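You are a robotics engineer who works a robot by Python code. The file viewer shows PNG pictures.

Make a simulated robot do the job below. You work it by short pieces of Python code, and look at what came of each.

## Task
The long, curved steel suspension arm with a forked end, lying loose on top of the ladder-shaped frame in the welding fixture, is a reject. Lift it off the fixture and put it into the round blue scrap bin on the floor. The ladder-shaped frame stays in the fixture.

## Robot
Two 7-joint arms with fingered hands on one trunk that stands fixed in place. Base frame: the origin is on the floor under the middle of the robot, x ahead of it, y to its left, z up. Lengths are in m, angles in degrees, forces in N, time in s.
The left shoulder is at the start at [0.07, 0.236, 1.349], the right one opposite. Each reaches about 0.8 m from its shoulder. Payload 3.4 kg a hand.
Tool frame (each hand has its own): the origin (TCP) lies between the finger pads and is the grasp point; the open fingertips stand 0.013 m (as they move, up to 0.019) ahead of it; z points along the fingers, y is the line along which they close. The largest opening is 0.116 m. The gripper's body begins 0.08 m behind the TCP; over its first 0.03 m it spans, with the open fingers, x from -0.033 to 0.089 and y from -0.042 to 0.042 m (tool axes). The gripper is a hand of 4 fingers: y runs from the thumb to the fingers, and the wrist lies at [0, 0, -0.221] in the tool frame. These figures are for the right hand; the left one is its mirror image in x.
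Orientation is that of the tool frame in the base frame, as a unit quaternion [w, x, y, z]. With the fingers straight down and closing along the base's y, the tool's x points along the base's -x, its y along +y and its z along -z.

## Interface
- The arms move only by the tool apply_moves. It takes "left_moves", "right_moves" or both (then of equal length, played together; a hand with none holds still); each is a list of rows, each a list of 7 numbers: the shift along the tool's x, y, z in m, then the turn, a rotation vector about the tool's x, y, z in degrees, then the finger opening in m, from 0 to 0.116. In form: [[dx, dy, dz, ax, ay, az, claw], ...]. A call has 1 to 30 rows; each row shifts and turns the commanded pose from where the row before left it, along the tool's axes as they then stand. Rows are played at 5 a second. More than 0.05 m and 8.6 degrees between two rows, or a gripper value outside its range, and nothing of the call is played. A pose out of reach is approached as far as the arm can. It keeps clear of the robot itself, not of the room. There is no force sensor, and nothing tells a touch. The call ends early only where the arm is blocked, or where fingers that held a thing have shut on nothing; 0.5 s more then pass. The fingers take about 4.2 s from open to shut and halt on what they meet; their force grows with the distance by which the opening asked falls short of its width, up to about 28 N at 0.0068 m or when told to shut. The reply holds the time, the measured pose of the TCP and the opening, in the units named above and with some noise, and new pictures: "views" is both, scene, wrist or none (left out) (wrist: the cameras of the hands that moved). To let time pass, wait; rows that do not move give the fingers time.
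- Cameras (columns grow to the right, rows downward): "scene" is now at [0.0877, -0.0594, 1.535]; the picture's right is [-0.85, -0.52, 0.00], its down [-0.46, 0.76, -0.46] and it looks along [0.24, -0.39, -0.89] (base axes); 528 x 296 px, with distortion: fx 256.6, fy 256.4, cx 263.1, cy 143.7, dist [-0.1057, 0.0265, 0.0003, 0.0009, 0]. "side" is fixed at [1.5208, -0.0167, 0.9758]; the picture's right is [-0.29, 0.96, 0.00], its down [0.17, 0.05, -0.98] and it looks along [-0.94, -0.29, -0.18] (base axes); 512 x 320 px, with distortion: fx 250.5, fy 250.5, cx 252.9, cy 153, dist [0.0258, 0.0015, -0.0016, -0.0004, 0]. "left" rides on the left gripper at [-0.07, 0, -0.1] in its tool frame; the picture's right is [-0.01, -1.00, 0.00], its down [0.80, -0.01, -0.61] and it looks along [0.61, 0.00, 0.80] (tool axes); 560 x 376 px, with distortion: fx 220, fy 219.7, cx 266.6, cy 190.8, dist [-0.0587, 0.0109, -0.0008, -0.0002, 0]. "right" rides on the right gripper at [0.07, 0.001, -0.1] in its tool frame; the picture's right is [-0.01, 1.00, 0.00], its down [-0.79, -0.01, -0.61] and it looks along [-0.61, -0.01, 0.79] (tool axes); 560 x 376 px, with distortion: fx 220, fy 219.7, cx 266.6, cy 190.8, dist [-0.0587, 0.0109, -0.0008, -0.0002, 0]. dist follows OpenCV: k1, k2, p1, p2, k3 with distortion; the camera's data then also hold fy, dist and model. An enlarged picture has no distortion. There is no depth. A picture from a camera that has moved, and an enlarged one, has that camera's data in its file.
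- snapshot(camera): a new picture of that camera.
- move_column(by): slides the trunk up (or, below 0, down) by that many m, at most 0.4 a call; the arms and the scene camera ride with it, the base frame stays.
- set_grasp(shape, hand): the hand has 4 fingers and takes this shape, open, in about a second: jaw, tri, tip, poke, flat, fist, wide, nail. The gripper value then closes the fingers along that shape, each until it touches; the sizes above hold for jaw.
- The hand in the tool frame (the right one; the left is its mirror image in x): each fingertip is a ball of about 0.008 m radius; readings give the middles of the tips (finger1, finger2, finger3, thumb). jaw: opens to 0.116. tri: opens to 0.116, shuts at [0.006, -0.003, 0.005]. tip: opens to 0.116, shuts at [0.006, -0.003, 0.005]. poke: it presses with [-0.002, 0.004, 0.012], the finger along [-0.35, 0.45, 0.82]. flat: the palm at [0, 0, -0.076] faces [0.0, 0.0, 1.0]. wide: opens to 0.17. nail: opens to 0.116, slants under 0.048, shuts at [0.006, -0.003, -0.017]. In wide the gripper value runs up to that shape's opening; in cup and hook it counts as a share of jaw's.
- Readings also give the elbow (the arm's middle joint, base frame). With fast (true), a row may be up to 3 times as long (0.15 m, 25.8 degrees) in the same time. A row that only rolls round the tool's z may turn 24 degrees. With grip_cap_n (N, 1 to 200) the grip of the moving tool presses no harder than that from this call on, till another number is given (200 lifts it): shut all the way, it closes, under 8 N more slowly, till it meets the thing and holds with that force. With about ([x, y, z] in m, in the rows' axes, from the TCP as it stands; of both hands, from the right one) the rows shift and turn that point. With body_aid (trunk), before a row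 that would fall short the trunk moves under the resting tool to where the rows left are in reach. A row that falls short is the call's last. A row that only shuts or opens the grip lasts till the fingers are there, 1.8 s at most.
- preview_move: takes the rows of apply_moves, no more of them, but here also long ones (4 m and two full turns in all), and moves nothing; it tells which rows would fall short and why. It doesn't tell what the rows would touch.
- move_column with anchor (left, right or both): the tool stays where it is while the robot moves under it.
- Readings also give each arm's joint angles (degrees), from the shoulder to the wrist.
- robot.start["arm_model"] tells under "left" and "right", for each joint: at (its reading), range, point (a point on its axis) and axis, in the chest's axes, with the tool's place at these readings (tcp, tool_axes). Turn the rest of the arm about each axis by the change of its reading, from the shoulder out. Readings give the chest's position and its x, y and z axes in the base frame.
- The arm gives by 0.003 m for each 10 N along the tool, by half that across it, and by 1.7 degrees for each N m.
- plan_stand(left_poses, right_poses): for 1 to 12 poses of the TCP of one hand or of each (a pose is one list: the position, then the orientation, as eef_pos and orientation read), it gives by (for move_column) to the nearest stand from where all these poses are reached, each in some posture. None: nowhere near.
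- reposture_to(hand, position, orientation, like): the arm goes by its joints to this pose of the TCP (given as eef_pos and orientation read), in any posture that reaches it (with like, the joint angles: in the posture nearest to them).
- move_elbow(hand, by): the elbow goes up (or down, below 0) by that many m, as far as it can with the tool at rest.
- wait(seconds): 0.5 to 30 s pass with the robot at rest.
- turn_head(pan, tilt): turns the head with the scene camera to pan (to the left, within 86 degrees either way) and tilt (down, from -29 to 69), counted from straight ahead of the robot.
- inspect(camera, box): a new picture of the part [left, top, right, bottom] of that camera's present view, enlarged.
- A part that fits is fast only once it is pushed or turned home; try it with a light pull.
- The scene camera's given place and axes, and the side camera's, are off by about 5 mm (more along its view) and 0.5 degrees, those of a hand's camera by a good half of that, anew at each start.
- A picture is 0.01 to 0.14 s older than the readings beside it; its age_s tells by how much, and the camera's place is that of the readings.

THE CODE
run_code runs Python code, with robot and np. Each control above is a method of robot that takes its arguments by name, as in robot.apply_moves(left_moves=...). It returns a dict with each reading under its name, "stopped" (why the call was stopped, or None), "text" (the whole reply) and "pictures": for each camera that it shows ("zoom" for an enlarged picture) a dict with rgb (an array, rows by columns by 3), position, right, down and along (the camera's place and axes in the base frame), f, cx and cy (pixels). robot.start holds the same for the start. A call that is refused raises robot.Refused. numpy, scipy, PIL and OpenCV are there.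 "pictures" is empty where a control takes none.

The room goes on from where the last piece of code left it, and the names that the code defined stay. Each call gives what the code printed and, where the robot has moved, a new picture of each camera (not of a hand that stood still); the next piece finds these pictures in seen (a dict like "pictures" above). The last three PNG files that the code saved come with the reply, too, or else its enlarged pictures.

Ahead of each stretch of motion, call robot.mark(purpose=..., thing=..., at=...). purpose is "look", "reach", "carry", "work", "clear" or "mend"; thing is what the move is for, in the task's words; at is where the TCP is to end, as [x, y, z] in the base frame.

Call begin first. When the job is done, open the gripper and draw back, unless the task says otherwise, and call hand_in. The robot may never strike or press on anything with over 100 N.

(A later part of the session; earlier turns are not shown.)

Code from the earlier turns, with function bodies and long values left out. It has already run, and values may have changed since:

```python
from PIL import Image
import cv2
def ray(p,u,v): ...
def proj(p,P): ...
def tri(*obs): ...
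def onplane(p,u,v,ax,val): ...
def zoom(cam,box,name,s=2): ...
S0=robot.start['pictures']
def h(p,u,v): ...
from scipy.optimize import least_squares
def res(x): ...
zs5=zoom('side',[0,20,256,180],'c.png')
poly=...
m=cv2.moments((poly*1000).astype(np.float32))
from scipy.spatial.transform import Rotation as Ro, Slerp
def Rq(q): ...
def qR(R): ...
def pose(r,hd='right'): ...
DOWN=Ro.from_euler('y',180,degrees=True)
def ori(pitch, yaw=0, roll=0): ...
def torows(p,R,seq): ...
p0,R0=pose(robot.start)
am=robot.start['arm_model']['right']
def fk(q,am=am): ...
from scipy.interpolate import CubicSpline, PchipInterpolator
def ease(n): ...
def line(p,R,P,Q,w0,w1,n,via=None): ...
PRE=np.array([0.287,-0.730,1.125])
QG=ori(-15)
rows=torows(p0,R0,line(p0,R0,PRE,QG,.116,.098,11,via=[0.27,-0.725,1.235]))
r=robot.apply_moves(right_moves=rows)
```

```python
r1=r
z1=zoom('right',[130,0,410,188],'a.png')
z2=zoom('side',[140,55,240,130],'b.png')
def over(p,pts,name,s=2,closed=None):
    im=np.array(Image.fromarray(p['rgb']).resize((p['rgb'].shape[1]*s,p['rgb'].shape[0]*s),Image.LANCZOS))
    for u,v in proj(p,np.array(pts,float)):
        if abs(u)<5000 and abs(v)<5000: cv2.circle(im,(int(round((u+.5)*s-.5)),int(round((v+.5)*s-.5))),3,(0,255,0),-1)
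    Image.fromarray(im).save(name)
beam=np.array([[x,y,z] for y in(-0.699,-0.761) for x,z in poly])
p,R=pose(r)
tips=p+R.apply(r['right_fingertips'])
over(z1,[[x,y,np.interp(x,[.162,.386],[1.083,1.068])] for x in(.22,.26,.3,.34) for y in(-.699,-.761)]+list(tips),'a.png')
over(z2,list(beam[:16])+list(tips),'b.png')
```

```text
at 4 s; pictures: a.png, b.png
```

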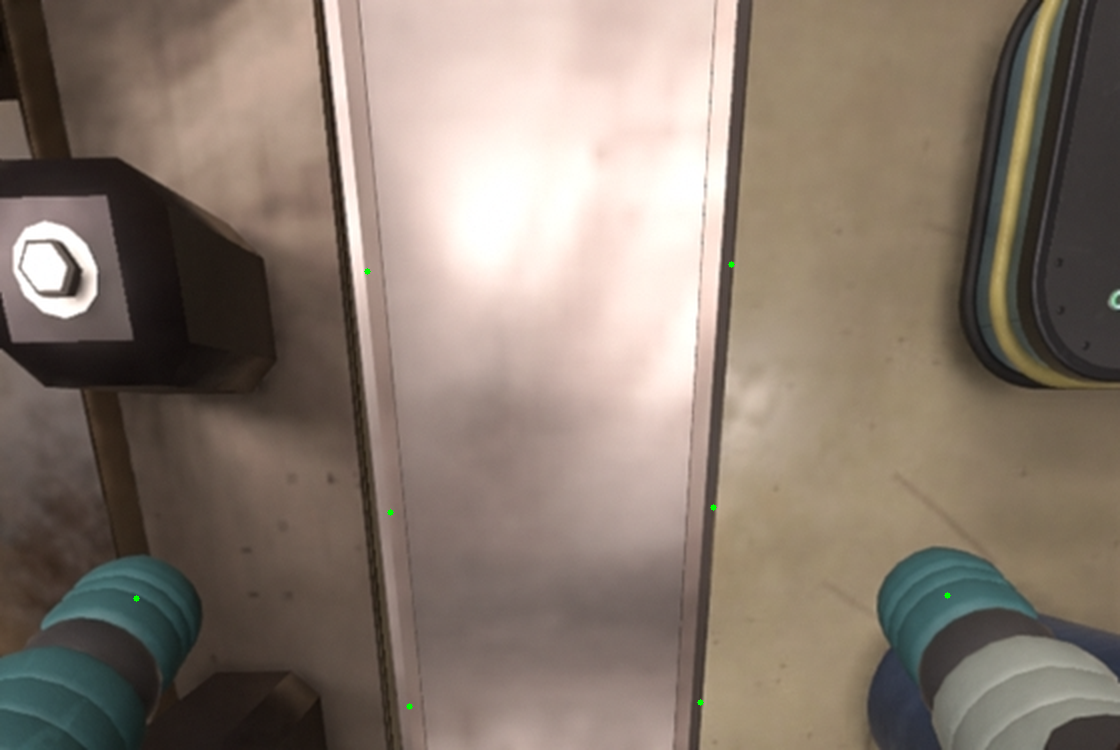

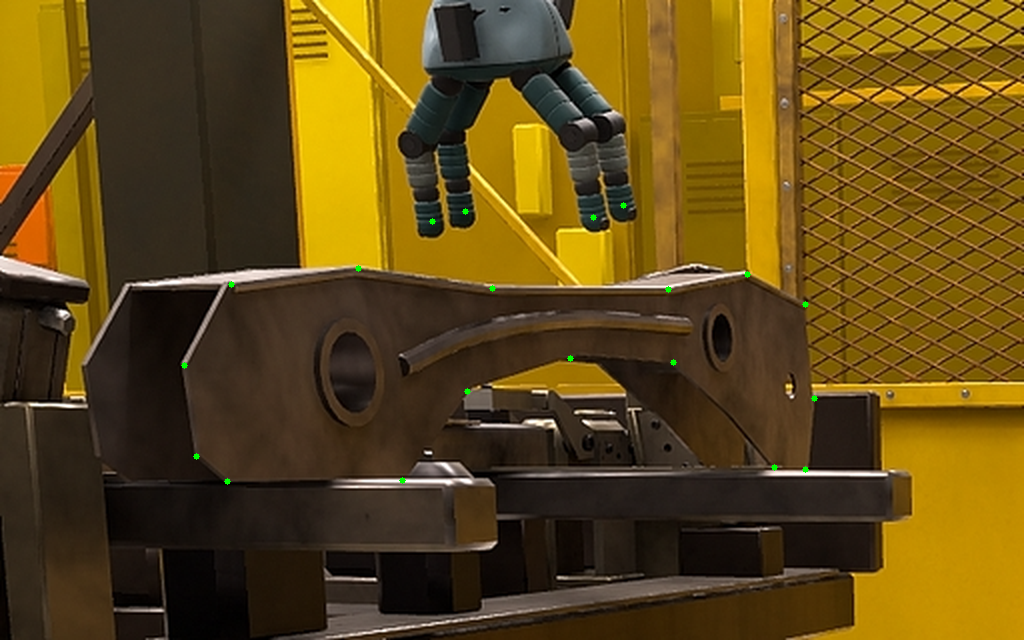

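```python
p,R=pose(r1)
G=np.array([0.286,-0.7315,1.046])
rows=torows(p,R,line(p,R,G,QG,.098,.09,5))+[[0,0,0,0,0,0,0.0]]
print(robot.preview_move(right_moves=rows)['text'])
robot.mark(purpose='reach',thing='suspension arm',at=G.tolist())
r2=robot.apply_moves(right_moves=rows);print(r2['text'])
z3=zoom('side',[140,60,240,130],'a.png')
```

```text
every row is in reach
right fingertips at the last pose, as now bent (base frame): [[0.265, -0.673, 1.047], [0.302, -0.673, 1.037], [0.302, -0.787, 1.037], [0.266, -0.787, 1.047]]
t: 6.8
left_eef_pos: [0.4053, -0.0706, 1.296]
left_orientation: [-0.001, -0.001, 1.0, 0.001]
left_width: 0.116
left_shape: jaw
left_fingertips: [[-0.0186, 0.0653, 0.0042], [0.019, 0.0657, 0.004], [0.0197, -0.066, 0.0052], [-0.0189, -0.0661, 0.0052]]
left_joint angles: [127.0, 1.8, -101.4, 79.3, -51.9, 88.5, -16.8]
left_elbow: [0.2919, 0.2164, 1.5084]
right_eef_pos: [0.285, -0.7311, 1.0447]
right_orientation: [-0.13, -0.001, 0.991, 0.001]
right_width: 0.0564
right_shape: jaw
right_fingertips: [[0.0184, 0.04, 0.0048], [-0.02, 0.0368, 0.0037], [-0.0188, -0.0339, 0.003], [0.0191, -0.0362, 0.0045]]
right_joint angles: [80.6, 42.6, 103.6, 34.7, 73.3, 83.5, 14.0]
right_elbow: [0.2481, -0.4419, 1.3116]
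right joints allow a turn about the tool's z of: [150.0, -190.0]
trunk travel left (down, up): [-0.855, 0.085]
chest position: [0.0029, -0.0029, 1.3486]
chest axes: [[1.0, 0.0, -0.0026], [0.0, 1.0, 0.0024], [0.0026, -0.0024, 1.0]]
head pan, tilt: [-58.7, 62.7]
at 7 s; pictures: scene, right, side, a.png
```

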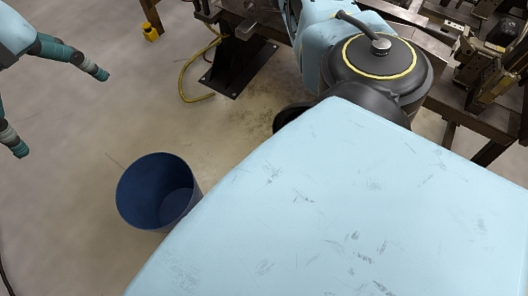

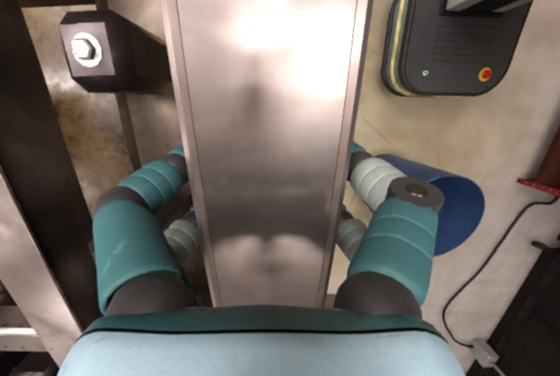

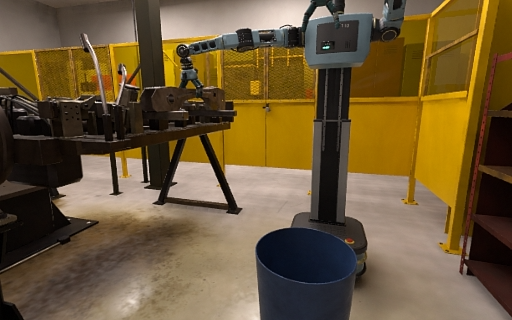

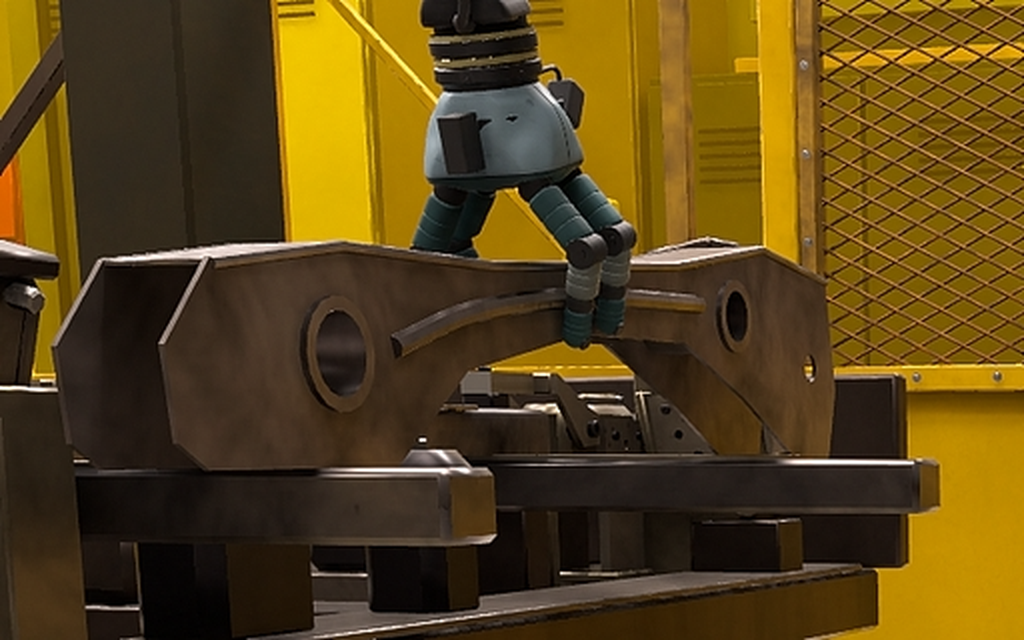

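```python
pg,Rg=pose(r2)
beamT=Rg.inv().apply(beam+[0,-0.0015,0.002]-pg)
BIN=np.array([0.665,-0.087])
robot.mark(purpose='carry',thing='suspension arm',at=[0.725,-0.072,0.36])
cp,cR=G.copy(),QG
rows=torows(cp,cR,line(cp,cR,G+[0,0,.04],QG,0,0,4))
r3=robot.apply_moves(right_moves=rows);cp=G+[0,0,.04]
def show(r): print('\n'.join(l for l in r['text'].split('\n') if not l.startswith('left')),r['stopped'])
show(r3)
z4=zoom('side',[140,55,240,125],'a.png')
p,R=pose(r3);over(z4,p+R.apply(beamT[:16])+[0,.0015,-.002],'a.png')
```

```text
t: 8.1
right_eef_pos: [0.2889, -0.7352, 1.0848]
right_orientation: [-0.135, -0.001, 0.991, 0.003]
right_width: 0.0564
right_shape: jaw
right_fingertips: [[0.0191, 0.0391, 0.0055], [-0.02, 0.0368, 0.0037], [-0.0188, -0.0339, 0.003], [0.0181, -0.0362, 0.0043]]
right_joint angles: [87.5, 39.5, 98.1, 41.1, 71.3, 86.7, 10.5]
right_elbow: [0.2639, -0.4312, 1.3344]
right joints allow a turn about the tool's z of: [160.0, -190.0]
trunk travel left (down, up): [-0.855, 0.085]
chest position: [0.0069, -0.0102, 1.3484]
chest axes: [[1.0, 0.0, -0.0051], [0.0, 1.0, 0.0087], [0.0051, -0.0087, 0.9999]]
head pan, tilt: [-58.7, 62.7] None
at 8 s; pictures: scene, right, left, side, a.png
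```

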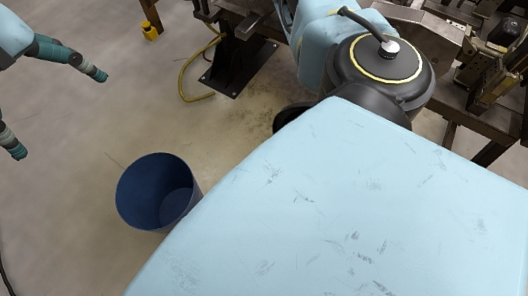

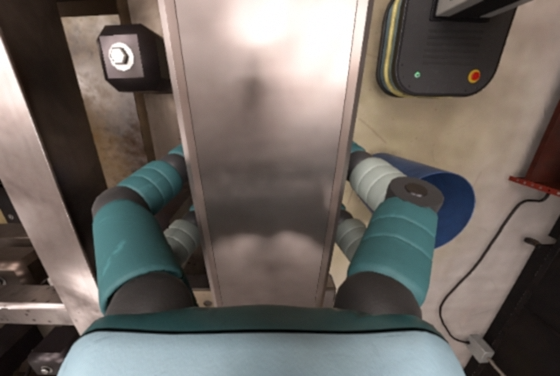

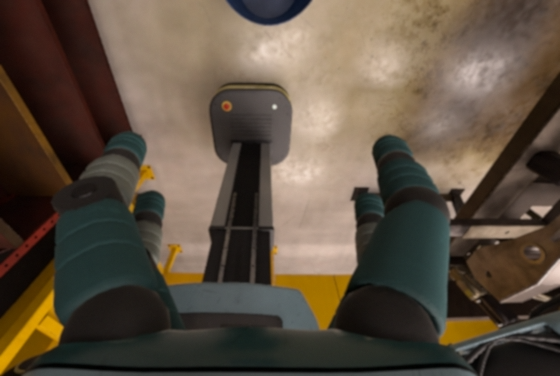

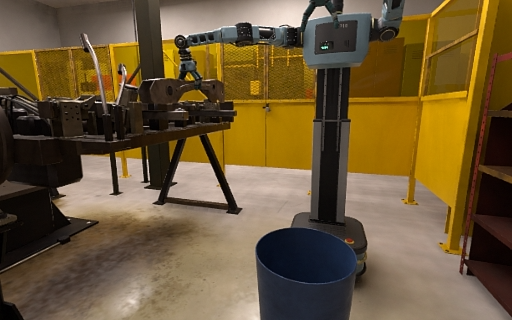

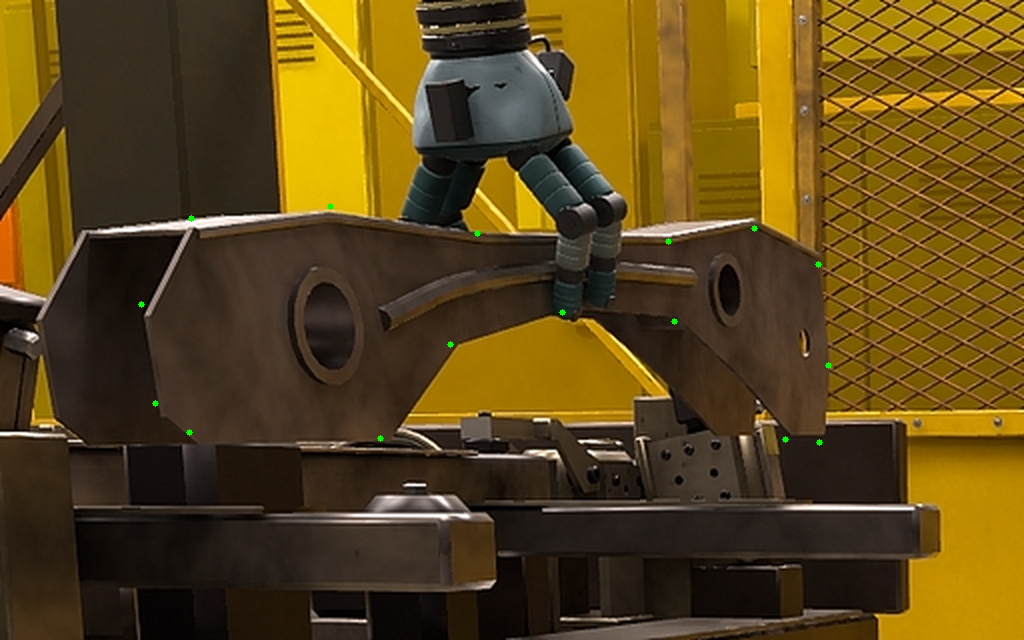

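```python
U=np.array([np.cos(np.radians(14)),np.sin(np.radians(14))])
H=np.array([*(BIN+0.05*U),1.06])
W=np.array([[*cp,-15,0],[0.29,-0.712,1.15,-15,0],[0.36,-0.60,1.19,-12,0],[0.50,-0.43,1.18,8,3],[0.645,-0.23,1.125,35,9],[*H,51,14]])
d=np.r_[0,np.cumsum(np.linalg.norm(np.diff(W[:,:3],axis=0),axis=1))];sp=PchipInterpolator(d/d[-1],W)
n=30
v=np.minimum(1,np.minimum((np.arange(n)+1)/4,(n-np.arange(n))/7));ts=np.cumsum(v)/v.sum()
seq=[(sp(t)[:3],ori(sp(t)[3],sp(t)[4]),0.) for t in ts]
rowsR=torows(cp,cR,seq)
pl,Rl=pose(r3,'left');LP=np.array([0.37,0.25,1.296])
sl=line(pl,Rl,LP,Rl,.116,.116,16);sl+=[sl[-1]]*(n-16)
rowsL=torows(pl,Rl,sl)
for P,Q,_ in seq[::2]:
    B=P+Q.apply(beamT);print(P.round(3),'low end',B[25].round(3),'high end',B[18].round(3))
print(np.abs(np.array(rowsR)).max(0))
print(robot.preview_move(right_moves=rowsR,left_moves=rowsL)['text'])
```

```text
[ 0.286 -0.73   1.096] low end [-0.065 -0.761  1.014] high end [ 0.656 -0.762  1.026]
[ 0.288 -0.718  1.139] low end [-0.063 -0.749  1.058] high end [ 0.659 -0.751  1.069]
[ 0.307 -0.679  1.172] low end [-0.044 -0.71   1.087] high end [ 0.678 -0.711  1.105]
[ 0.348 -0.617  1.189] low end [ 1.000e-03 -6.470e-01  1.093e+00] high end [ 0.721 -0.649  1.134]
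[ 0.388 -0.562  1.189] low end [ 0.047 -0.595  1.074] high end [ 0.764 -0.593  1.156]
[ 0.432 -0.511  1.187] low end [ 0.106 -0.548  1.035] high end [ 0.809 -0.536  1.193]
[ 0.477 -0.459  1.183] low end [ 0.173 -0.502  0.99 ] high end [ 0.85  -0.476  1.237]
[ 0.518 -0.407  1.177] low end [ 0.241 -0.455  0.949] high end [ 0.883 -0.416  1.276]
[ 0.56  -0.354  1.165] low end [ 0.315 -0.407  0.904] high end [ 0.909 -0.356  1.31 ]
[ 0.6   -0.301  1.149] low end [ 0.392 -0.357  0.858] high end [ 0.927 -0.295  1.338]
[ 0.635 -0.247  1.131] low end [ 0.467 -0.303  0.815] high end [ 0.937 -0.235  1.359]
[ 0.665 -0.191  1.111] low end [ 0.535 -0.246  0.778] high end [ 0.939 -0.175  1.371]
[ 0.69  -0.138  1.089] low end [ 0.593 -0.19   0.744] high end [ 0.937 -0.119  1.374]
[ 0.705 -0.1    1.072] low end [ 0.631 -0.149  0.721] high end [ 0.933 -0.08   1.372]
[ 0.712 -0.079  1.062] low end [ 0.651 -0.126  0.708] high end [ 0.93  -0.058  1.37 ]
[0.02291385 0.03142067 0.02396197 0.59787957 3.75833048 0.78507541
 0.        ]
right hand would fall short: row 19, 20, 21, 22, 23, 24, 25, 26, 27, 28, 29, 30 (row 19: the arm would meet the robot's body; short by 0.022 m and 3.0 degrees; another posture of the arm reaches the last pose; with body_aid the robot looks for a place from which the rows are in reach)
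left fingertips at the last pose, as now bent (base frame): [[0.386, 0.322, 1.29], [0.348, 0.322, 1.29], [0.348, 0.19, 1.29], [0.386, 0.19, 1.29]]
right fingertips at the last pose, as now bent (base frame): [[0.692, -0.036, 1.045], [0.715, -0.032, 1.075], [0.733, -0.101, 1.075], [0.711, -0.11, 1.046]]
at 8 s; pictures: scene, side
```

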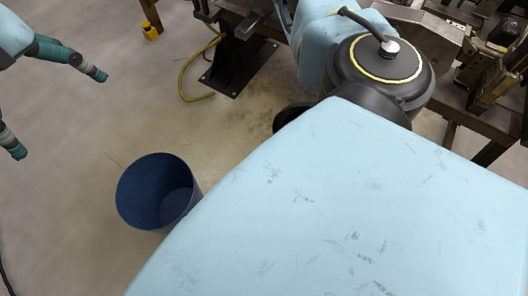

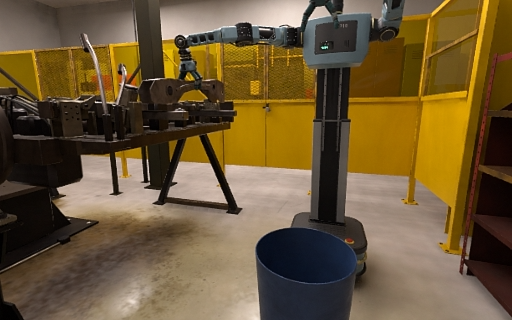

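```python
def mk(W,n=30):
    W=np.array(W,float)
    d=np.r_[0,np.cumsum(np.linalg.norm(np.diff(W[:,:3],axis=0),axis=1))];sp=PchipInterpolator(d/d[-1],W)
    v=np.minimum(1,np.minimum((np.arange(n)+1)/4,(n-np.arange(n))/7));ts=np.cumsum(v)/v.sum()
    return [(sp(t)[:3],ori(sp(t)[3],sp(t)[4]),0.) for t in ts]
def pv(W):
    s=mk(W);t=robot.preview_move(right_moves=torows(cp,cR,s),left_moves=rowsL)['text'].split('\n')[0];print(t)
    import re
    m=re.search(r'row (\d+)',t)
    if m: print('   at',s[int(m.group(1))-1][0].round(3))
A=[list(w) for w in W[:3]]
print(robot.preview_move(right_moves=rowsR)['text'].split('\n')[0])
pv(A+[[0.50,-0.45,1.10,8,3],[0.645,-0.25,0.98,35,9],[H[0],H[1],0.95,51,14]])
pv(A+[[0.55,-0.48,1.18,15,3],[0.70,-0.28,1.125,40,9],[*H,51,14]])
pv(A+[[0.45,-0.48,1.05,5,3],[0.56,-0.28,0.90,35,9],[H[0],H[1],0.92,51,14]])
```

```text
right hand would fall short: row 19, 20, 21, 22, 23, 24, 25, 26, 27, 28, 29, 30 (row 19: the arm would meet the robot's body; short by 0.022 m and 3.0 degrees; another posture of the arm reaches the last pose; with body_aid the robot looks for a place from which the rows are in reach)
right hand would fall short: row 23, 24, 25, 26, 27, 28, 29, 30 (row 23: the arm would meet the robot's body; short by 0.035 m and 3.0 degrees; another posture of the arm reaches the last pose; with body_aid the robot looks for a place from which the rows are in reach)
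   at [ 0.665 -0.207  0.969]
right hand would fall short: row 23, 24, 25, 26, 27, 28, 29, 30 (row 23: the arm would meet the robot's body; short by 0.033 m and 2.0 degrees; another posture of the arm reaches the last pose; with body_aid the robot looks for a place from which the rows are in reach)
   at [ 0.707 -0.214  1.105]
right hand would fall short: row 21, 22, 23, 24, 25, 26, 27, 28, 29, 30 (row 21: the arm would meet the robot's body; short by 0.014 m and 1.0 degrees; another posture of the arm reaches the last pose; with body_aid the robot looks for a place from which the rows are in reach)
   at [ 0.578 -0.253  0.9  ]
at 8 s; pictures: scene, side
```

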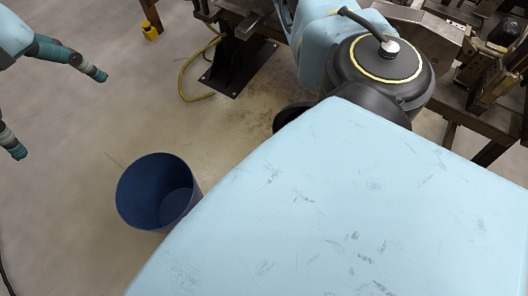

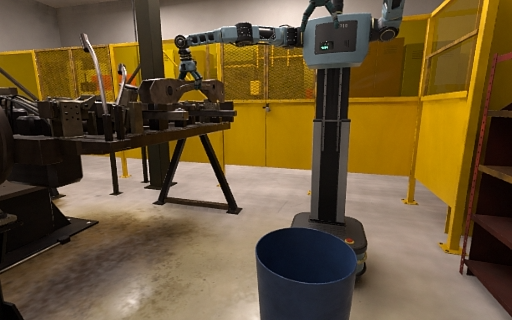

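```python
lo,hi=np.array(am['range']).T
def FK(q):
    pts=[np.array(a) for a in am['point']]+[np.array(am['tcp'])];ax=[np.array(a) for a in am['axis']]
    T=Ro.from_matrix(np.array(am['tool_axes']).T)
    pts=np.array(pts);ax=np.array(ax)
    for i in range(7):
        R=Ro.from_rotvec(ax[i]/np.linalg.norm(ax[i])*np.radians(q[i]-am['at'][i]))
        pts[i+1:]=pts[i]+R.apply(pts[i+1:]-pts[i])
        if i<6: ax[i+1:]=R.apply(ax[i+1:])
        T=R*T
    return pts,ax,T
CH=np.array([0.006,-0.005,1.3485])
def ik(q,P,Q,ch=CH,j3=None):
    q=np.array(q,float)
    if j3 is not None:q[2]=j3
    for _ in range(60):
        pts,ax,T=FK(q);e=np.r_[P-ch-pts[7],(Q*T.inv()).as_rotvec()*.3]
        if np.linalg.norm(e)<1e-4:break
        J=np.array([np.r_[np.cross(ax[i],pts[7]-pts[i]),ax[i]*.3] for i in range(7)]).T
        if j3 is not None:J[:,2]=0
        dq=J.T@np.linalg.solve(J@J.T+1e-5*np.eye(6),e);q+=np.degrees(dq*min(1,.3/np.abs(dq).max()))
    return q,np.linalg.norm(e)
q3=r3['right_joint angles']
for Wv,k in((W,19),(A+[[0.50,-0.45,1.10,8,3],[0.645,-0.25,0.98,35,9],[H[0],H[1],0.95,51,14]],23),(A+[[0.55,-0.48,1.18,15,3],[0.70,-0.28,1.125,40,9],[*H,51,14]],23),(A+[[0.45,-0.48,1.05,5,3],[0.56,-0.28,0.90,35,9],[H[0],H[1],0.92,51,14]],21)):
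    q=q3
    for i,(P,Q,_) in enumerate(mk(Wv)):
        q,e=ik(q,P,Q)
        if i+1 in(k-1,30):pts=FK(q)[0]+CH;print(i+1,q.round(0),pts[3].round(3),pts[5].round(3))
F=np.array([*(BIN+0.07*U),0.36]);QF=ori(50,14)
for zc in(0.72,0.68):
  for j3,g in((147,[90,-20,147,40,20,30,30]),(90,[70,-20,90,40,70,30,20]),(0,[60,-14,0,40,180,40,0]),(-90,[70,0,-90,40,-120,30,30]),(-120,[80,0,-120,40,-100,20,30]),(-90,[70,0,-90,40,60,-30,-150])):
    q,e=ik(g,F,QF,np.array([0.003,0,zc]),j3);pts=FK(q)[0]+[0.003,0,zc];print(zc,q.round(0),round(e,4),pts[3].round(3),pts[5].round(3))
```

```text
18 [101. -36. 102.  94. 102.  75.  24.] [ 0.307 -0.099  1.389] [ 0.497 -0.336  1.363]
30 [ 84. -48. 110.  68. 138.  32.  19.] [ 0.273 -0.052  1.319] [ 0.547 -0.117  1.199]
22 [ 83. -35. 117.  76. 131.  43.  11.] [ 0.31  -0.104  1.309] [ 0.522 -0.259  1.155]
30 [ 71. -35. 115.  46. 149.  19.   2.] [ 0.296 -0.102  1.262] [ 0.547 -0.117  1.089]
22 [ 96. -34. 112.  76. 122.  51.  20.] [ 0.314 -0.107  1.363] [ 0.557 -0.272  1.278]
30 [ 88. -47. 116.  68. 137.  30.  15.] [ 0.277 -0.055  1.329] [ 0.547 -0.117  1.199]
20 [ 79. -32. 127.  89. 148.  48. -16.] [ 0.31  -0.113  1.288] [ 0.434 -0.301  1.082]
30 [ 70. -27. 130.  34. 150.  12. -14.] [ 0.306 -0.135  1.246] [ 0.547 -0.117  1.059]
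0.72 [ 86. -26. 147.  43. 124.  12.  -1.] 0.0 [ 0.32  -0.126  0.678] [ 0.568 -0.111  0.502]
0.72 [ 66. -36.  90.  43. 137.  25.  34.] 0.0 [ 0.289 -0.098  0.624] [ 0.568 -0.111  0.502]
0.72 [ 43. -14.   0.  43. 175.  37.  83.] 0.0001 [ 0.272 -0.169  0.546] [ 0.568 -0.111  0.502]
0.72 [  66.   10.  -90.   43. -141.   27.  139.] 0.0 [ 0.322 -0.253  0.611] [ 0.568 -0.111  0.502]
0.72 [  78.    7. -120.   43. -130.   20.  157.] 0.0 [ 0.335 -0.243  0.649] [ 0.568 -0.111  0.502]
0.72 [ 66.  10. -90.  43.  39. -28. -41.] 0.0 [ 0.321 -0.253  0.611] [ 0.568 -0.111  0.502]
0.68 [ 94. -30. 147.  52. 122.  15.   2.] 0.0 [ 0.316 -0.11   0.673] [ 0.568 -0.111  0.502]
0.68 [ 70. -41.  90.  52. 136.  31.  35.] 0.0 [ 0.283 -0.077  0.604] [ 0.568 -0.111  0.502]
0.68 [ 42. -15.   0.  52. 174.  45.  83.] 0.0 [ 0.268 -0.164  0.503] [ 0.568 -0.111  0.502]
0.68 [  70.   15.  -90.   52. -140.   33.  140.] 0.0 [ 0.326 -0.275  0.589] [ 0.568 -0.111  0.502]
0.68 [  84.   11. -120.   52. -128.   24.  158.] 0.0 [ 0.341 -0.261  0.638] [ 0.568 -0.111  0.502]
0.68 [ 70.  15. -90.  52.  40. -33. -40.] 0.0 [ 0.326 -0.275  0.589] [ 0.568 -0.111  0.502]
at 8 s; pictures: none, as the robot has not moved
```

```python
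rim=np.array([[BIN[0]+.176*np.cos(a),BIN[1]+.176*np.sin(a),.466] for a in np.linspace(0,2*np.pi,240)])
def segd(a,b):
    t=np.clip((rim-a)@(b-a)/((b-a)@(b-a)),0,1);return np.linalg.norm(rim-a-t[:,None]*(b-a),axis=1).min()
for psi in(25,35,45,55):
  Uu=np.array([np.cos(np.radians(psi)),np.sin(np.radians(psi))])
  F=np.array([*(BIN+0.068*Uu),0.365]);QF=ori(50,psi);wr=F-QF.apply([0,0,.221])
  hd=np.hypot(wr[0]-.072,wr[1]+.235)
  for L in(.56,.568):
    zc=wr[2]+np.sqrt(L*L-hd*hd)
    for j3,g in((140,[90,-20,147,40,120,30,0]),(115,[70,-20,90,40,130,30,20]),(30,[60,-14,0,40,160,40,60])):
      q,e=ik(g,F,QF,np.array([0.005,-.001,zc]),j3);pts=FK(q)[0]+[0.005,-.001,zc];print(psi,L,round(zc,3),q.round(0),round(e,4),'clear',round(segd(pts[3],pts[5]),3))
```

```text
25 0.56 0.734 [ 83. -26. 140.  42. 125.  23.  -5.] 0.0 clear 0.077
25 0.56 0.734 [ 75. -31. 115.  42. 136.  29.   7.] 0.0 clear 0.074
25 0.56 0.734 [ 46. -23.  30.  42. 175.  39.  47.] 0.0 clear 0.057
25 0.568 0.753 [ 78. -23. 140.  35. 122.  21.  -3.] 0.0 clear 0.077
25 0.568 0.753 [ 72. -28. 115.  35. 135.  26.   8.] 0.0 clear 0.075
25 0.568 0.753 [ 48. -21.  30.  35. 177.  35.  46.] 0.0 clear 0.062
35 0.56 0.72 [ 84. -24. 140.  42. 120.  32.  -7.] 0.0 clear 0.078
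35 0.56 0.72 [ 76. -29. 115.  42. 135.  38.   1.] 0.0 clear 0.075
35 0.56 0.72 [ 48. -21.  30.  42. 184.  47.  35.] 0.0 clear 0.056
35 0.568 0.74 [ 79. -21. 140.  35. 118.  30.  -6.] 0.0001 clear 0.077
35 0.568 0.74 [ 73. -26. 115.  35. 134.  35.   2.] 0.0 clear 0.075
35 0.568 0.74 [ 49. -19.  30.  35. 186.  43.  33.] 0.0001 clear 0.061
45 0.56 0.697 [ 87. -23. 140.  42. 115.  42.  -9.] 0.0001 clear 0.078
45 0.56 0.697 [ 79. -28. 115.  42. 132.  48.  -3.] 0.0 clear 0.075
45 0.56 0.697 [ 51. -20.  30.  42. 189.  57.  27.] 0.0 clear 0.054
45 0.568 0.719 [ 82. -20. 140.  35. 113.  40.  -8.] 0.0 clear 0.078
45 0.568 0.719 [ 75. -25. 115.  35. 132.  45.  -2.] 0.0001 clear 0.075
45 0.568 0.719 [ 52. -17.  30.  35. 191.  52.  24.] 0.0 clear 0.06
55 0.56 0.66 [ 91. -21. 140.  42. 109.  52. -10.] 0.0 clear 0.078
55 0.56 0.66 [ 83. -27. 115.  42. 128.  59.  -5.] 0.0 clear 0.074
55 0.56 0.66 [ 55. -18.  30.  42. 191.  67.  21.] 0.0 clear 0.048
55 0.568 0.687 [ 85. -19. 140.  35. 108.  49.  -9.] 0.0 clear 0.078
55 0.568 0.687 [ 79. -23. 115.  35. 128.  55.  -5.] 0.0 clear 0.075
55 0.568 0.687 [ 55. -16.  30.  35. 193.  62.  18.] 0.0 clear 0.056
at 8 s; pictures: none, as the robot has not moved
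```

```python
SH=np.array([0.076,-0.238,1.349])
def wp(az,L,dz,pitch,yaw):
    hd=np.sqrt(L*L-dz*dz);w=SH+[hd*np.cos(np.radians(az)),hd*np.sin(np.radians(az)),dz]
    return [*(w+ori(pitch,yaw).apply([0,0,.221])),pitch,yaw]
def path(psi,L,rr=0.055,pit=50):
    Uu=np.array([np.cos(np.radians(psi)),np.sin(np.radians(psi))]);QF=ori(pit,psi)
    F=np.array([*(BIN+rr*Uu),0]);wr=F-QF.apply([0,0,.221]);hd=np.hypot(*(wr-SH)[:2])
    F[2]=SH[2]-np.sqrt(L*L-hd*hd)-wr[2]
    return [[*cp,-15,0],[0.295,-0.715,1.15,-15,0],wp(-45,.54,.05,-12,4),wp(-25,.55,.0,8,18),wp(-7,.562,-.10,33,psi-14),[*F,pit,psi]]
for psi,L in((45,.568),(50,.572),(55,.568),(60,.572)):
    Wv=path(psi,L);print(psi,L,np.round(Wv[-1],3));pv(Wv)
    q=q3
    for P,Q,_ in mk(Wv): q,e=ik(q,P,Q)
    print('   model',q.round(0))
```

```text
45 0.568 [ 7.04e-01 -4.80e-02  9.63e-01  5.00e+01  4.50e+01]
every row is in reach
   model [ 75. -21. 129.  32. 124.  41.  -9.]
50 0.572 [ 7.00e-01 -4.50e-02  9.67e-01  5.00e+01  5.00e+01]
every row is in reach
   model [ 74. -18. 128.  27. 120.  44.  -8.]
55 0.568 [ 6.97e-01 -4.20e-02  9.94e-01  5.00e+01  5.50e+01]
every row is in reach
   model [ 78. -19. 129.  32. 119.  51. -10.]
60 0.572 [ 6.920e-01 -3.900e-02  1.003e+00  5.000e+01  6.000e+01]
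every row is in reach
   model [ 78. -17. 128.  27. 116.  54.  -9.]
at 8 s; pictures: scene, side
```

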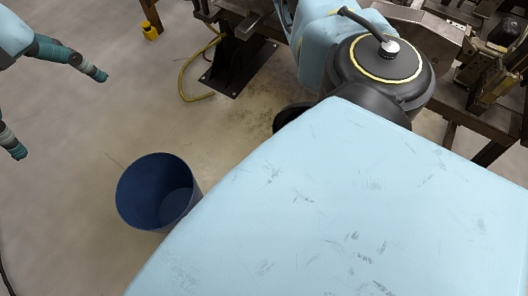

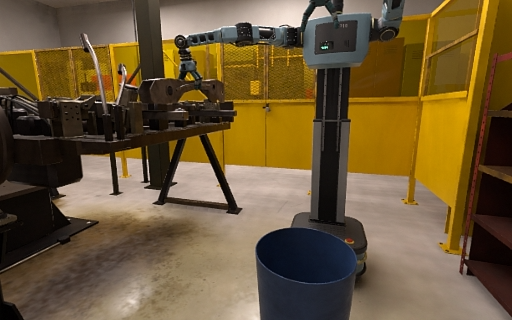

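```python
PSI=55;Wv=path(PSI,.568);seq=mk(Wv);rowsR=torows(cp,cR,seq)
for P,Q,_ in seq[::2]:
    B=P+Q.apply(beamT);print(P.round(3),'low end',B[25].round(2),'high end',B[18].round(2))
print(np.abs(np.array(rowsR)).max(0),np.linalg.norm(np.array(rowsR)[:,:3],axis=1).max(),np.linalg.norm(np.array(rowsR)[:,3:6],axis=1).max())
```

```text
[ 0.286 -0.73   1.097] low end [-0.07 -0.76  1.02] high end [ 0.66 -0.76  1.03]
[ 0.293 -0.719  1.144] low end [-0.06 -0.75  1.06] high end [ 0.66 -0.75  1.07]
[ 0.331 -0.683  1.17 ] low end [-0.02 -0.72  1.08] high end [ 0.7  -0.71  1.1 ]
[ 0.398 -0.632  1.182] low end [ 0.05 -0.68  1.09] high end [ 0.77 -0.64  1.13]
[ 0.456 -0.586  1.178] low end [ 0.12 -0.65  1.06] high end [ 0.83 -0.58  1.15]
[ 0.517 -0.542  1.163] low end [ 0.2  -0.63  1.01] high end [ 0.89 -0.51  1.17]
[ 0.573 -0.496  1.143] low end [ 0.28 -0.6   0.95] high end [ 0.94 -0.43  1.19]
[ 0.616 -0.444  1.125] low end [ 0.36 -0.57  0.9 ] high end [ 0.97 -0.35  1.22]
[ 0.658 -0.383  1.108] low end [ 0.44 -0.52  0.85] high end [ 0.99 -0.26  1.24]
[ 0.694 -0.316  1.09 ] low end [ 0.52 -0.46  0.81] high end [ 0.99 -0.16  1.27]
[ 0.714 -0.248  1.07 ] low end [ 0.59 -0.39  0.76] high end [ 0.97 -0.08  1.29]
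[ 0.715 -0.181  1.048] low end [ 0.63 -0.31  0.72] high end [ 0.94 -0.01  1.3 ]
[ 0.712 -0.117  1.024] low end [ 0.66 -0.22  0.68] high end [0.9  0.06 1.3 ]
[ 0.704 -0.072  1.006] low end [ 0.67 -0.16  0.66] high end [0.87 0.1  1.3 ]
[ 0.698 -0.047  0.996] low end [ 0.68 -0.13  0.64] high end [0.85 0.12 1.3 ]
[0.03372222 0.0252611  0.02576494 1.69006657 3.55848608 3.20183833
 0.        ] 0.042717349942946056 4.943773446343973
at 8 s; pictures: none, as the robot has not moved
```

```python
Wv=[[*cp,-15,0],[0.295,-0.715,1.15,-15,0],wp(-45,.53,.06,-15,0),wp(-25,.54,.035,-5,7),wp(-7,.562,-.085,25,32),path(PSI,.568)[-1]]
seq=mk(Wv);rowsR=torows(cp,cR,seq)
for P,Q,_ in seq[::2]:
    B=P+Q.apply(beamT);print(P.round(3),'low end',B[25].round(2),'high end',B[18].round(2))
print(np.linalg.norm(np.array(rowsR)[:,:3],axis=1).round(3),np.linalg.norm(np.array(rowsR)[:,3:6],axis=1).round(1))
pv(Wv)
```

```text
[ 0.286 -0.73   1.097] low end [-0.07 -0.76  1.01] high end [ 0.66 -0.76  1.03]
[ 0.293 -0.719  1.143] low end [-0.06 -0.75  1.06] high end [ 0.66 -0.75  1.07]
[ 0.325 -0.679  1.178] low end [-0.03 -0.71  1.1 ] high end [ 0.7  -0.71  1.11]
[ 0.381 -0.62   1.195] low end [ 0.03 -0.65  1.11] high end [ 0.75 -0.65  1.12]
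[ 0.434 -0.57   1.192] low end [ 0.09 -0.61  1.1 ] high end [ 0.81 -0.6   1.13]
[ 0.49  -0.522  1.18 ] low end [ 0.15 -0.57  1.07] high end [ 0.87 -0.53  1.14]
[ 0.542 -0.472  1.165] low end [ 0.22 -0.54  1.03] high end [ 0.92 -0.46  1.16]
[ 0.594 -0.42   1.145] low end [ 0.29 -0.51  0.97] high end [ 0.97 -0.38  1.18]
[ 0.649 -0.367  1.118] low end [ 0.38 -0.49  0.9 ] high end [ 1.01 -0.29  1.2 ]
[ 0.691 -0.312  1.089] low end [ 0.47 -0.45  0.83] high end [ 1.02 -0.19  1.23]
[ 0.707 -0.252  1.062] low end [ 0.54 -0.39  0.77] high end [ 1.   -0.1   1.25]
[ 0.706 -0.187  1.039] low end [ 0.59 -0.32  0.72] high end [ 0.96 -0.02  1.27]
[ 0.704 -0.122  1.017] low end [ 0.64 -0.24  0.68] high end [0.91 0.05 1.29]
[ 0.7   -0.074  1.003] low end [ 0.66 -0.17  0.66] high end [0.87 0.09 1.29]
[ 0.697 -0.047  0.996] low end [ 0.68 -0.13  0.64] high end [0.85 0.12 1.3 ]
[0.011 0.021 0.027 0.027 0.036 0.042 0.041 0.036 0.037 0.037 0.038 0.037
 0.036 0.037 0.039 0.04  0.04  0.039 0.037 0.034 0.033 0.034 0.035 0.036
 0.032 0.027 0.022 0.017 0.011 0.006] [0.  0.  0.  0.  0.  0.  0.  0.2 1.2 2.  2.6 2.9 3.  3.3 4.2 4.8 5.3 5.6
 5.8 5.7 5.4 5.3 5.4 5.5 4.8 4.  3.3 2.5 1.6 0.8]
every row is in reach
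at 8 s; pictures: scene, side
```

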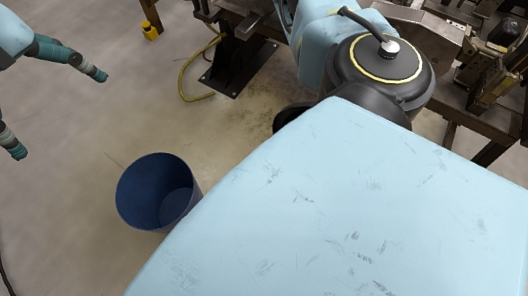

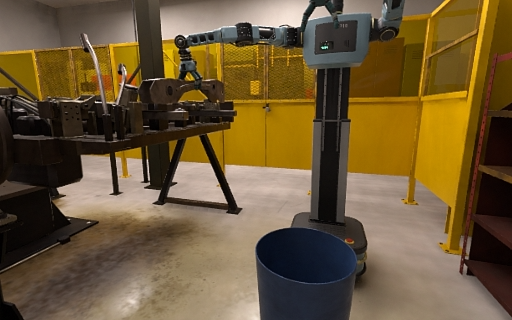

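```python
zc3=zoom('scene',[150,0,290,78],'a.png')
over(zc3,[onplane(*h(zs5,428,484),2,0.885),onplane(*h(zs5,473,477),2,0.885)],'a.png')
for x in(.75,.8,.85,.9,.95): print(x,onplane(*h(zs5,495,180),0,x),onplane(*h(zs5,345,62),0,x))
```

```text
0.75 [ 0.75   -0.7245  1.1249] [ 0.75   -0.8818  1.2358]
0.8 [ 0.8    -0.6786  1.1152] [ 0.8    -0.8256  1.2189]
0.85 [ 0.85   -0.6327  1.1056] [ 0.85   -0.7695  1.202 ]
0.9 [ 0.9    -0.5867  1.0959] [ 0.9    -0.7134  1.1852]
0.95 [ 0.95   -0.5408  1.0862] [ 0.95   -0.6573  1.1683]
at 8 s; pictures: a.png
```

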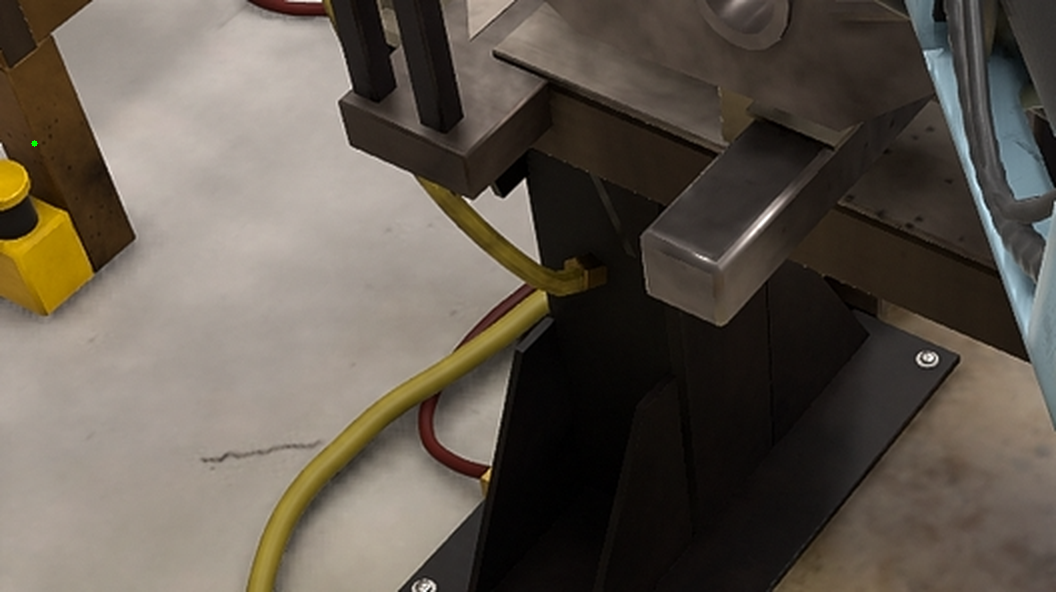

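```python
print(tri(h(zc3,372,96),h(zs5,428,484)),tri(h(zc3,439,126),h(zs5,473,477)))
robot.mark(purpose='look',thing='welding fixture and scrap bin',at=[float(a) for a in cp])
rh=robot.turn_head(pan=-12,tilt=42)
for P in([.75,-.7245,1.125],[.85,-.77,1.2]): print(proj(rh['pictures']['scene'],P))
u,v=proj(rh['pictures']['scene'],[.78,-.72,1.08])[0]
zc4=zoom('scene',[int(u-80),int(max(0,v-45)),int(u+80),int(max(0,v-45)+90)],'a.png')
```

```text
(array([ 0.8299, -0.7498,  0.8601]), [0.0005, 0.0005]) (array([ 0.7805, -0.749 ,  0.8602]), [0.0007, 0.0007])
[[426.35156468  91.82797538]]
[[426.43636992  57.92581651]]
at 10 s; pictures: scene, side, a.png
```

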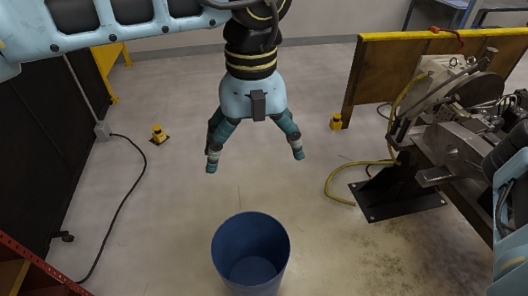

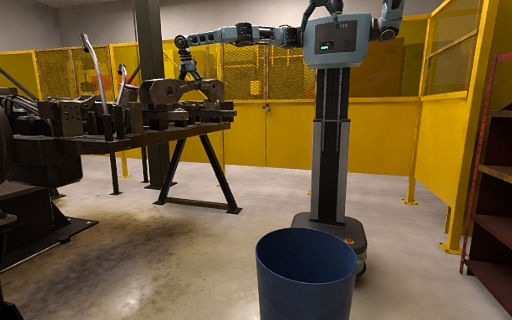

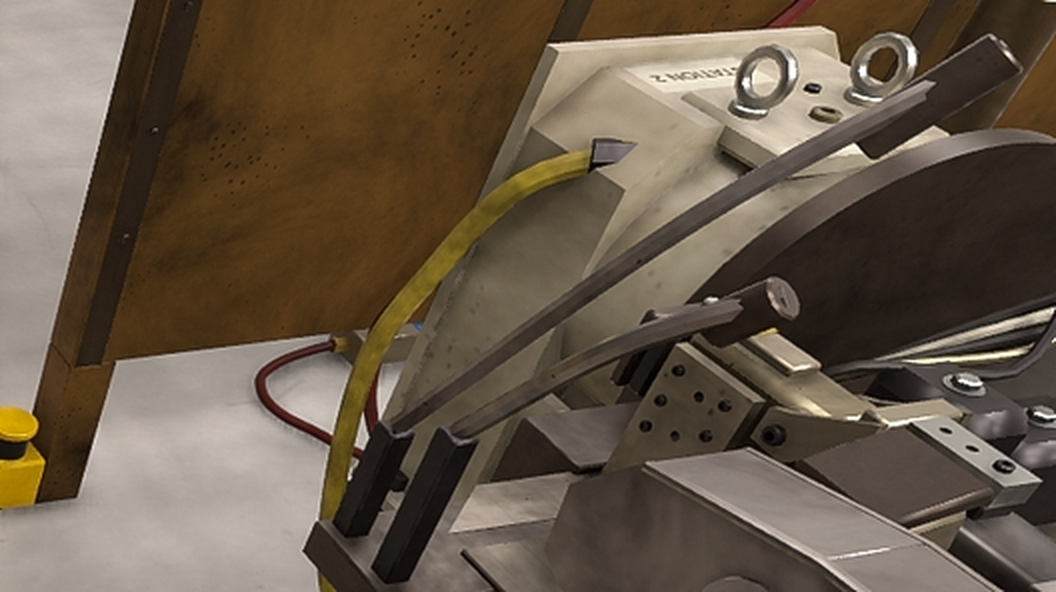

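```python
h2=tri(h(zc4,783,298),h(zs5,479,178));h1=tri(h(zc4,1005,52),h(zs5,331,62));print(h1,h2)
for hp in(h1[0],h2[0]):
    print(min(np.linalg.norm(P+Q.apply(beamT)-hp,axis=1).min() for P,Q,_ in seq))
zc5=zoom('scene',[170,205,330,295],'a.png')
over(zc5,rim[::8],'a.png')
```

```text
(array([ 0.7377, -0.9113,  1.239 ]), [0.0021, 0.0021]) (array([ 0.6895, -0.7972,  1.1368]), [0.0026, 0.0026])
0.21161880815618517
0.05619641338972037
at 10 s; pictures: a.png
```

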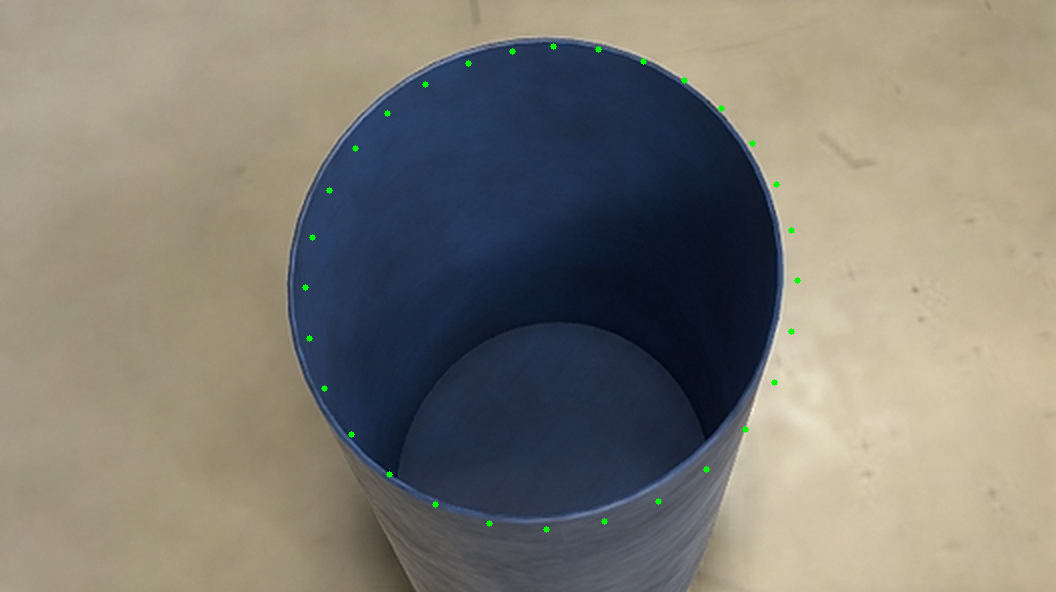

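```python
BIN=np.array([0.668,-0.084])
Wv=[[*cp,-15,0],[0.283,-0.69,1.145,-15,0],[0.36,-0.61,1.19,-15,0],wp(-25,.54,.035,-5,7),wp(-7,.562,-.085,25,32),path(PSI,.569)[-1]]
seq=mk(Wv);rowsR=torows(cp,cR,seq)
print(min(np.linalg.norm(P+Q.apply(beamT)-h2[0],axis=1).min() for P,Q,_ in seq),np.linalg.norm(np.array(rowsR)[:,:3],axis=1).max())
t=robot.preview_move(right_moves=rowsR,left_moves=rowsL)['text'];print(t,Wv[-1])
if t.startswith('every row'):
    robot.mark(purpose='carry',thing='suspension arm',at=[0.705,-0.03,0.365])
    r4=robot.apply_moves(right_moves=rowsR,left_moves=rowsL);cp,cR=seq[-1][:2];print(r4['text'],r4['stopped'])
    z5=zoom('side',[170,40,470,260],'a.png')
    p,R=pose(r4);over(z5,p+R.apply(beamT),'a.png')
```

```text
0.07875782384586738 0.041769663300468184
every row is in reach
left fingertips at the last pose, as now bent (base frame): [[0.386, 0.322, 1.29], [0.348, 0.322, 1.29], [0.348, 0.19, 1.29], [0.386, 0.19, 1.29]]
right fingertips at the last pose, as now bent (base frame): [[0.659, -0.02, 0.984], [0.674, -0.002, 1.014], [0.733, -0.042, 1.014], [0.722, -0.064, 0.986]] [np.float64(0.6995467039993076), np.float64(-0.038946637564105456), np.float64(0.9996419430208432), 50, 55]
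t: 17.1
left_eef_pos: [0.367, 0.2579, 1.2975]
left_orientation: [-0.002, 0.0, 1.0, 0.0]
left_width: 0.116
left_shape: jaw
left_fingertips: [[-0.0186, 0.0653, 0.0042], [0.019, 0.0657, 0.004], [0.0197, -0.066, 0.0052], [-0.0189, -0.0661, 0.0052]]
left_joint angles: [135.7, 67.9, -106.2, 121.2, -62.0, 103.7, -35.6]
left_elbow: [0.1669, 0.4792, 1.4334]
right_eef_pos: [0.7002, -0.0337, 0.9985]
right_orientation: [0.373, -0.421, 0.803, 0.196]
right_width: 0.0565
right_shape: jaw
right_fingertips: [[0.0191, 0.0391, 0.0055], [-0.02, 0.0368, 0.0037], [-0.0188, -0.0339, 0.003], [0.0196, -0.0356, 0.004]]
right_joint angles: [79.1, -23.3, 121.8, 37.2, 125.8, 53.6, -10.6]
right_elbow: [0.3258, -0.1502, 1.2848]
left joints allow a turn about the tool's z of: [140.0, -210.0]
right joints allow a turn about the tool's z of: [180.0, -70.0]
trunk travel left (down, up): [-0.855, 0.085]
chest position: [0.0103, 0.0013, 1.3478]
chest axes: [[1.0, 0.0, -0.0081], [0.0, 1.0, -0.0009], [0.0081, 0.0009, 1.0]]
head pan, tilt: [-11.9, 42.0] None
at 17 s; pictures: scene, right, left, side, a.png
```

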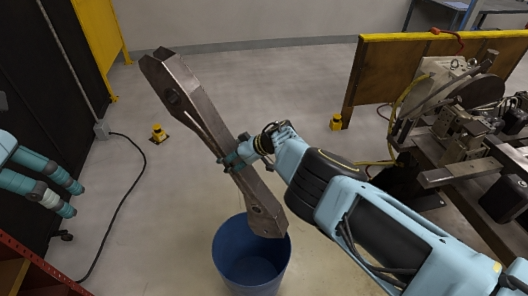

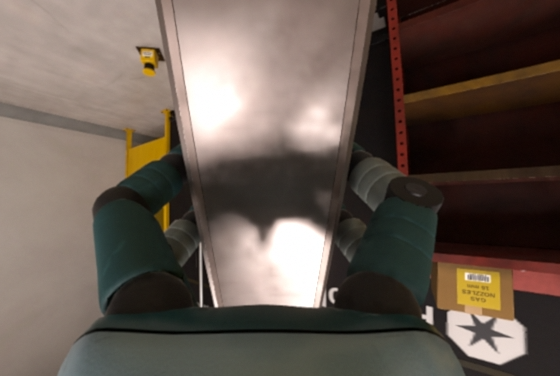

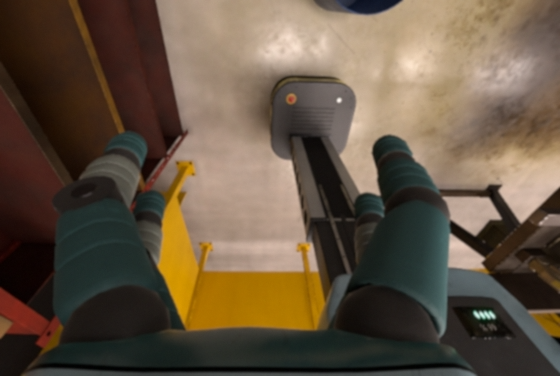

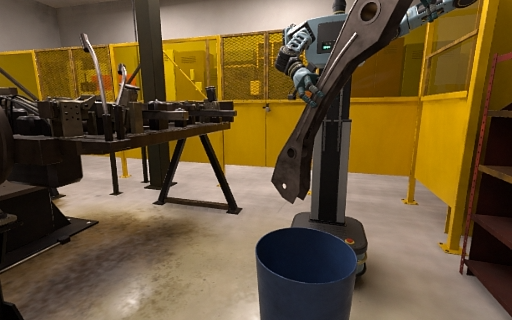

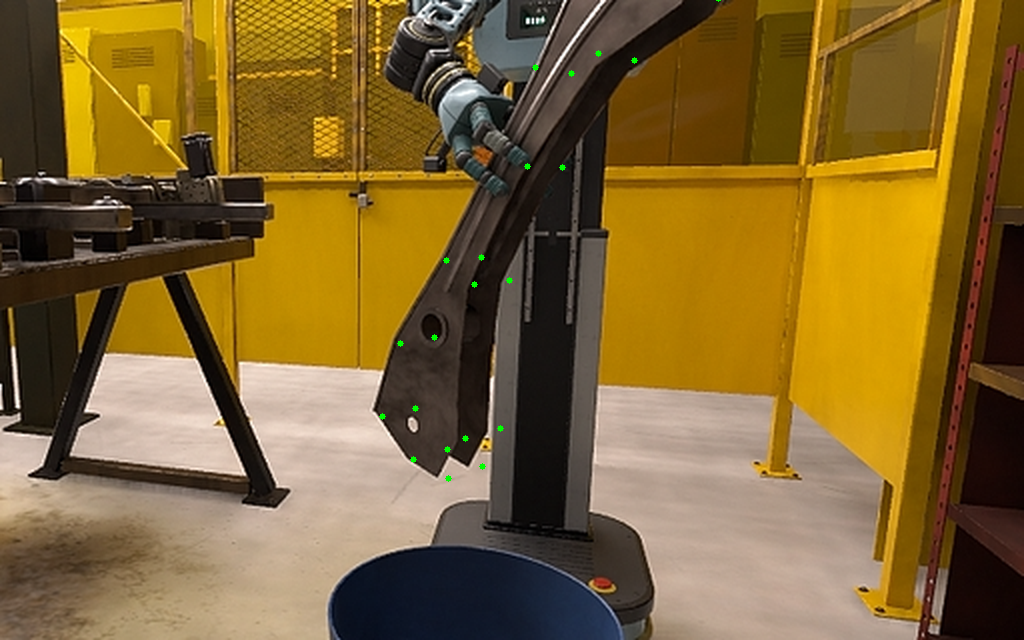

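```python
p,R=pose(r4)
obs={27:(373,410),25:(437,478),9:(468,467),28:(395,338)}
def bw(x,p,R): return p+R.apply(Ro.from_rotvec([x[0],x[1],0]).apply(beamT)+[x[2],0,0])
s=least_squares(lambda x:np.r_[np.concatenate([proj(z5,bw(x,p,R)[k])[0]-np.array(v)/2+.25 for k,v in obs.items()]),x[0]*100],[0,0,0]);xb=s.x;print(np.degrees(xb[:2]),xb[2],s.fun.round(1))
B=bw(xb,p,R);zl=B[:,2].min()
for k in(4,5,6,8,9,10,11,12): print(k,'above low end',round(B[k,2]-zl,3),'radius',np.linalg.norm(B[[k,k+16],:2]-BIN,axis=1).round(3))
if np.linalg.norm(B[[8,9,10,11,24,25,26,27],:2]-BIN,axis=1).max()<0.145:
    r5=robot.move_column(by=-0.4);show(r5)
    z6=zoom('side',[200,130,440,310],'a.png');p,R=pose(r5);over(z6,bw(xb,p,R),'a.png')
    z7=zoom('scene',[110,110,390,280],'b.png');over(z7,np.r_[bw(xb,p,R),rim[::8]],'b.png')
```

```text
[0.3913295  2.14046631] 0.007399923525275573 [-0.   0.9 -0.4 -1.4  1.1 -1.4 -1.1  1.3  0.7]
4 above low end 0.492 radius [0.225 0.224]
5 above low end 0.452 radius [0.15  0.149]
6 above low end 0.357 radius [0.078 0.077]
8 above low end 0.055 radius [0.033 0.031]
9 above low end 0.0 radius [0.046 0.045]
10 above low end 0.008 radius [0.097 0.096]
11 above low end 0.052 radius [0.152 0.152]
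12 above low end 0.154 radius [0.118 0.117]
at 17 s; pictures: none, as the robot has not moved
```

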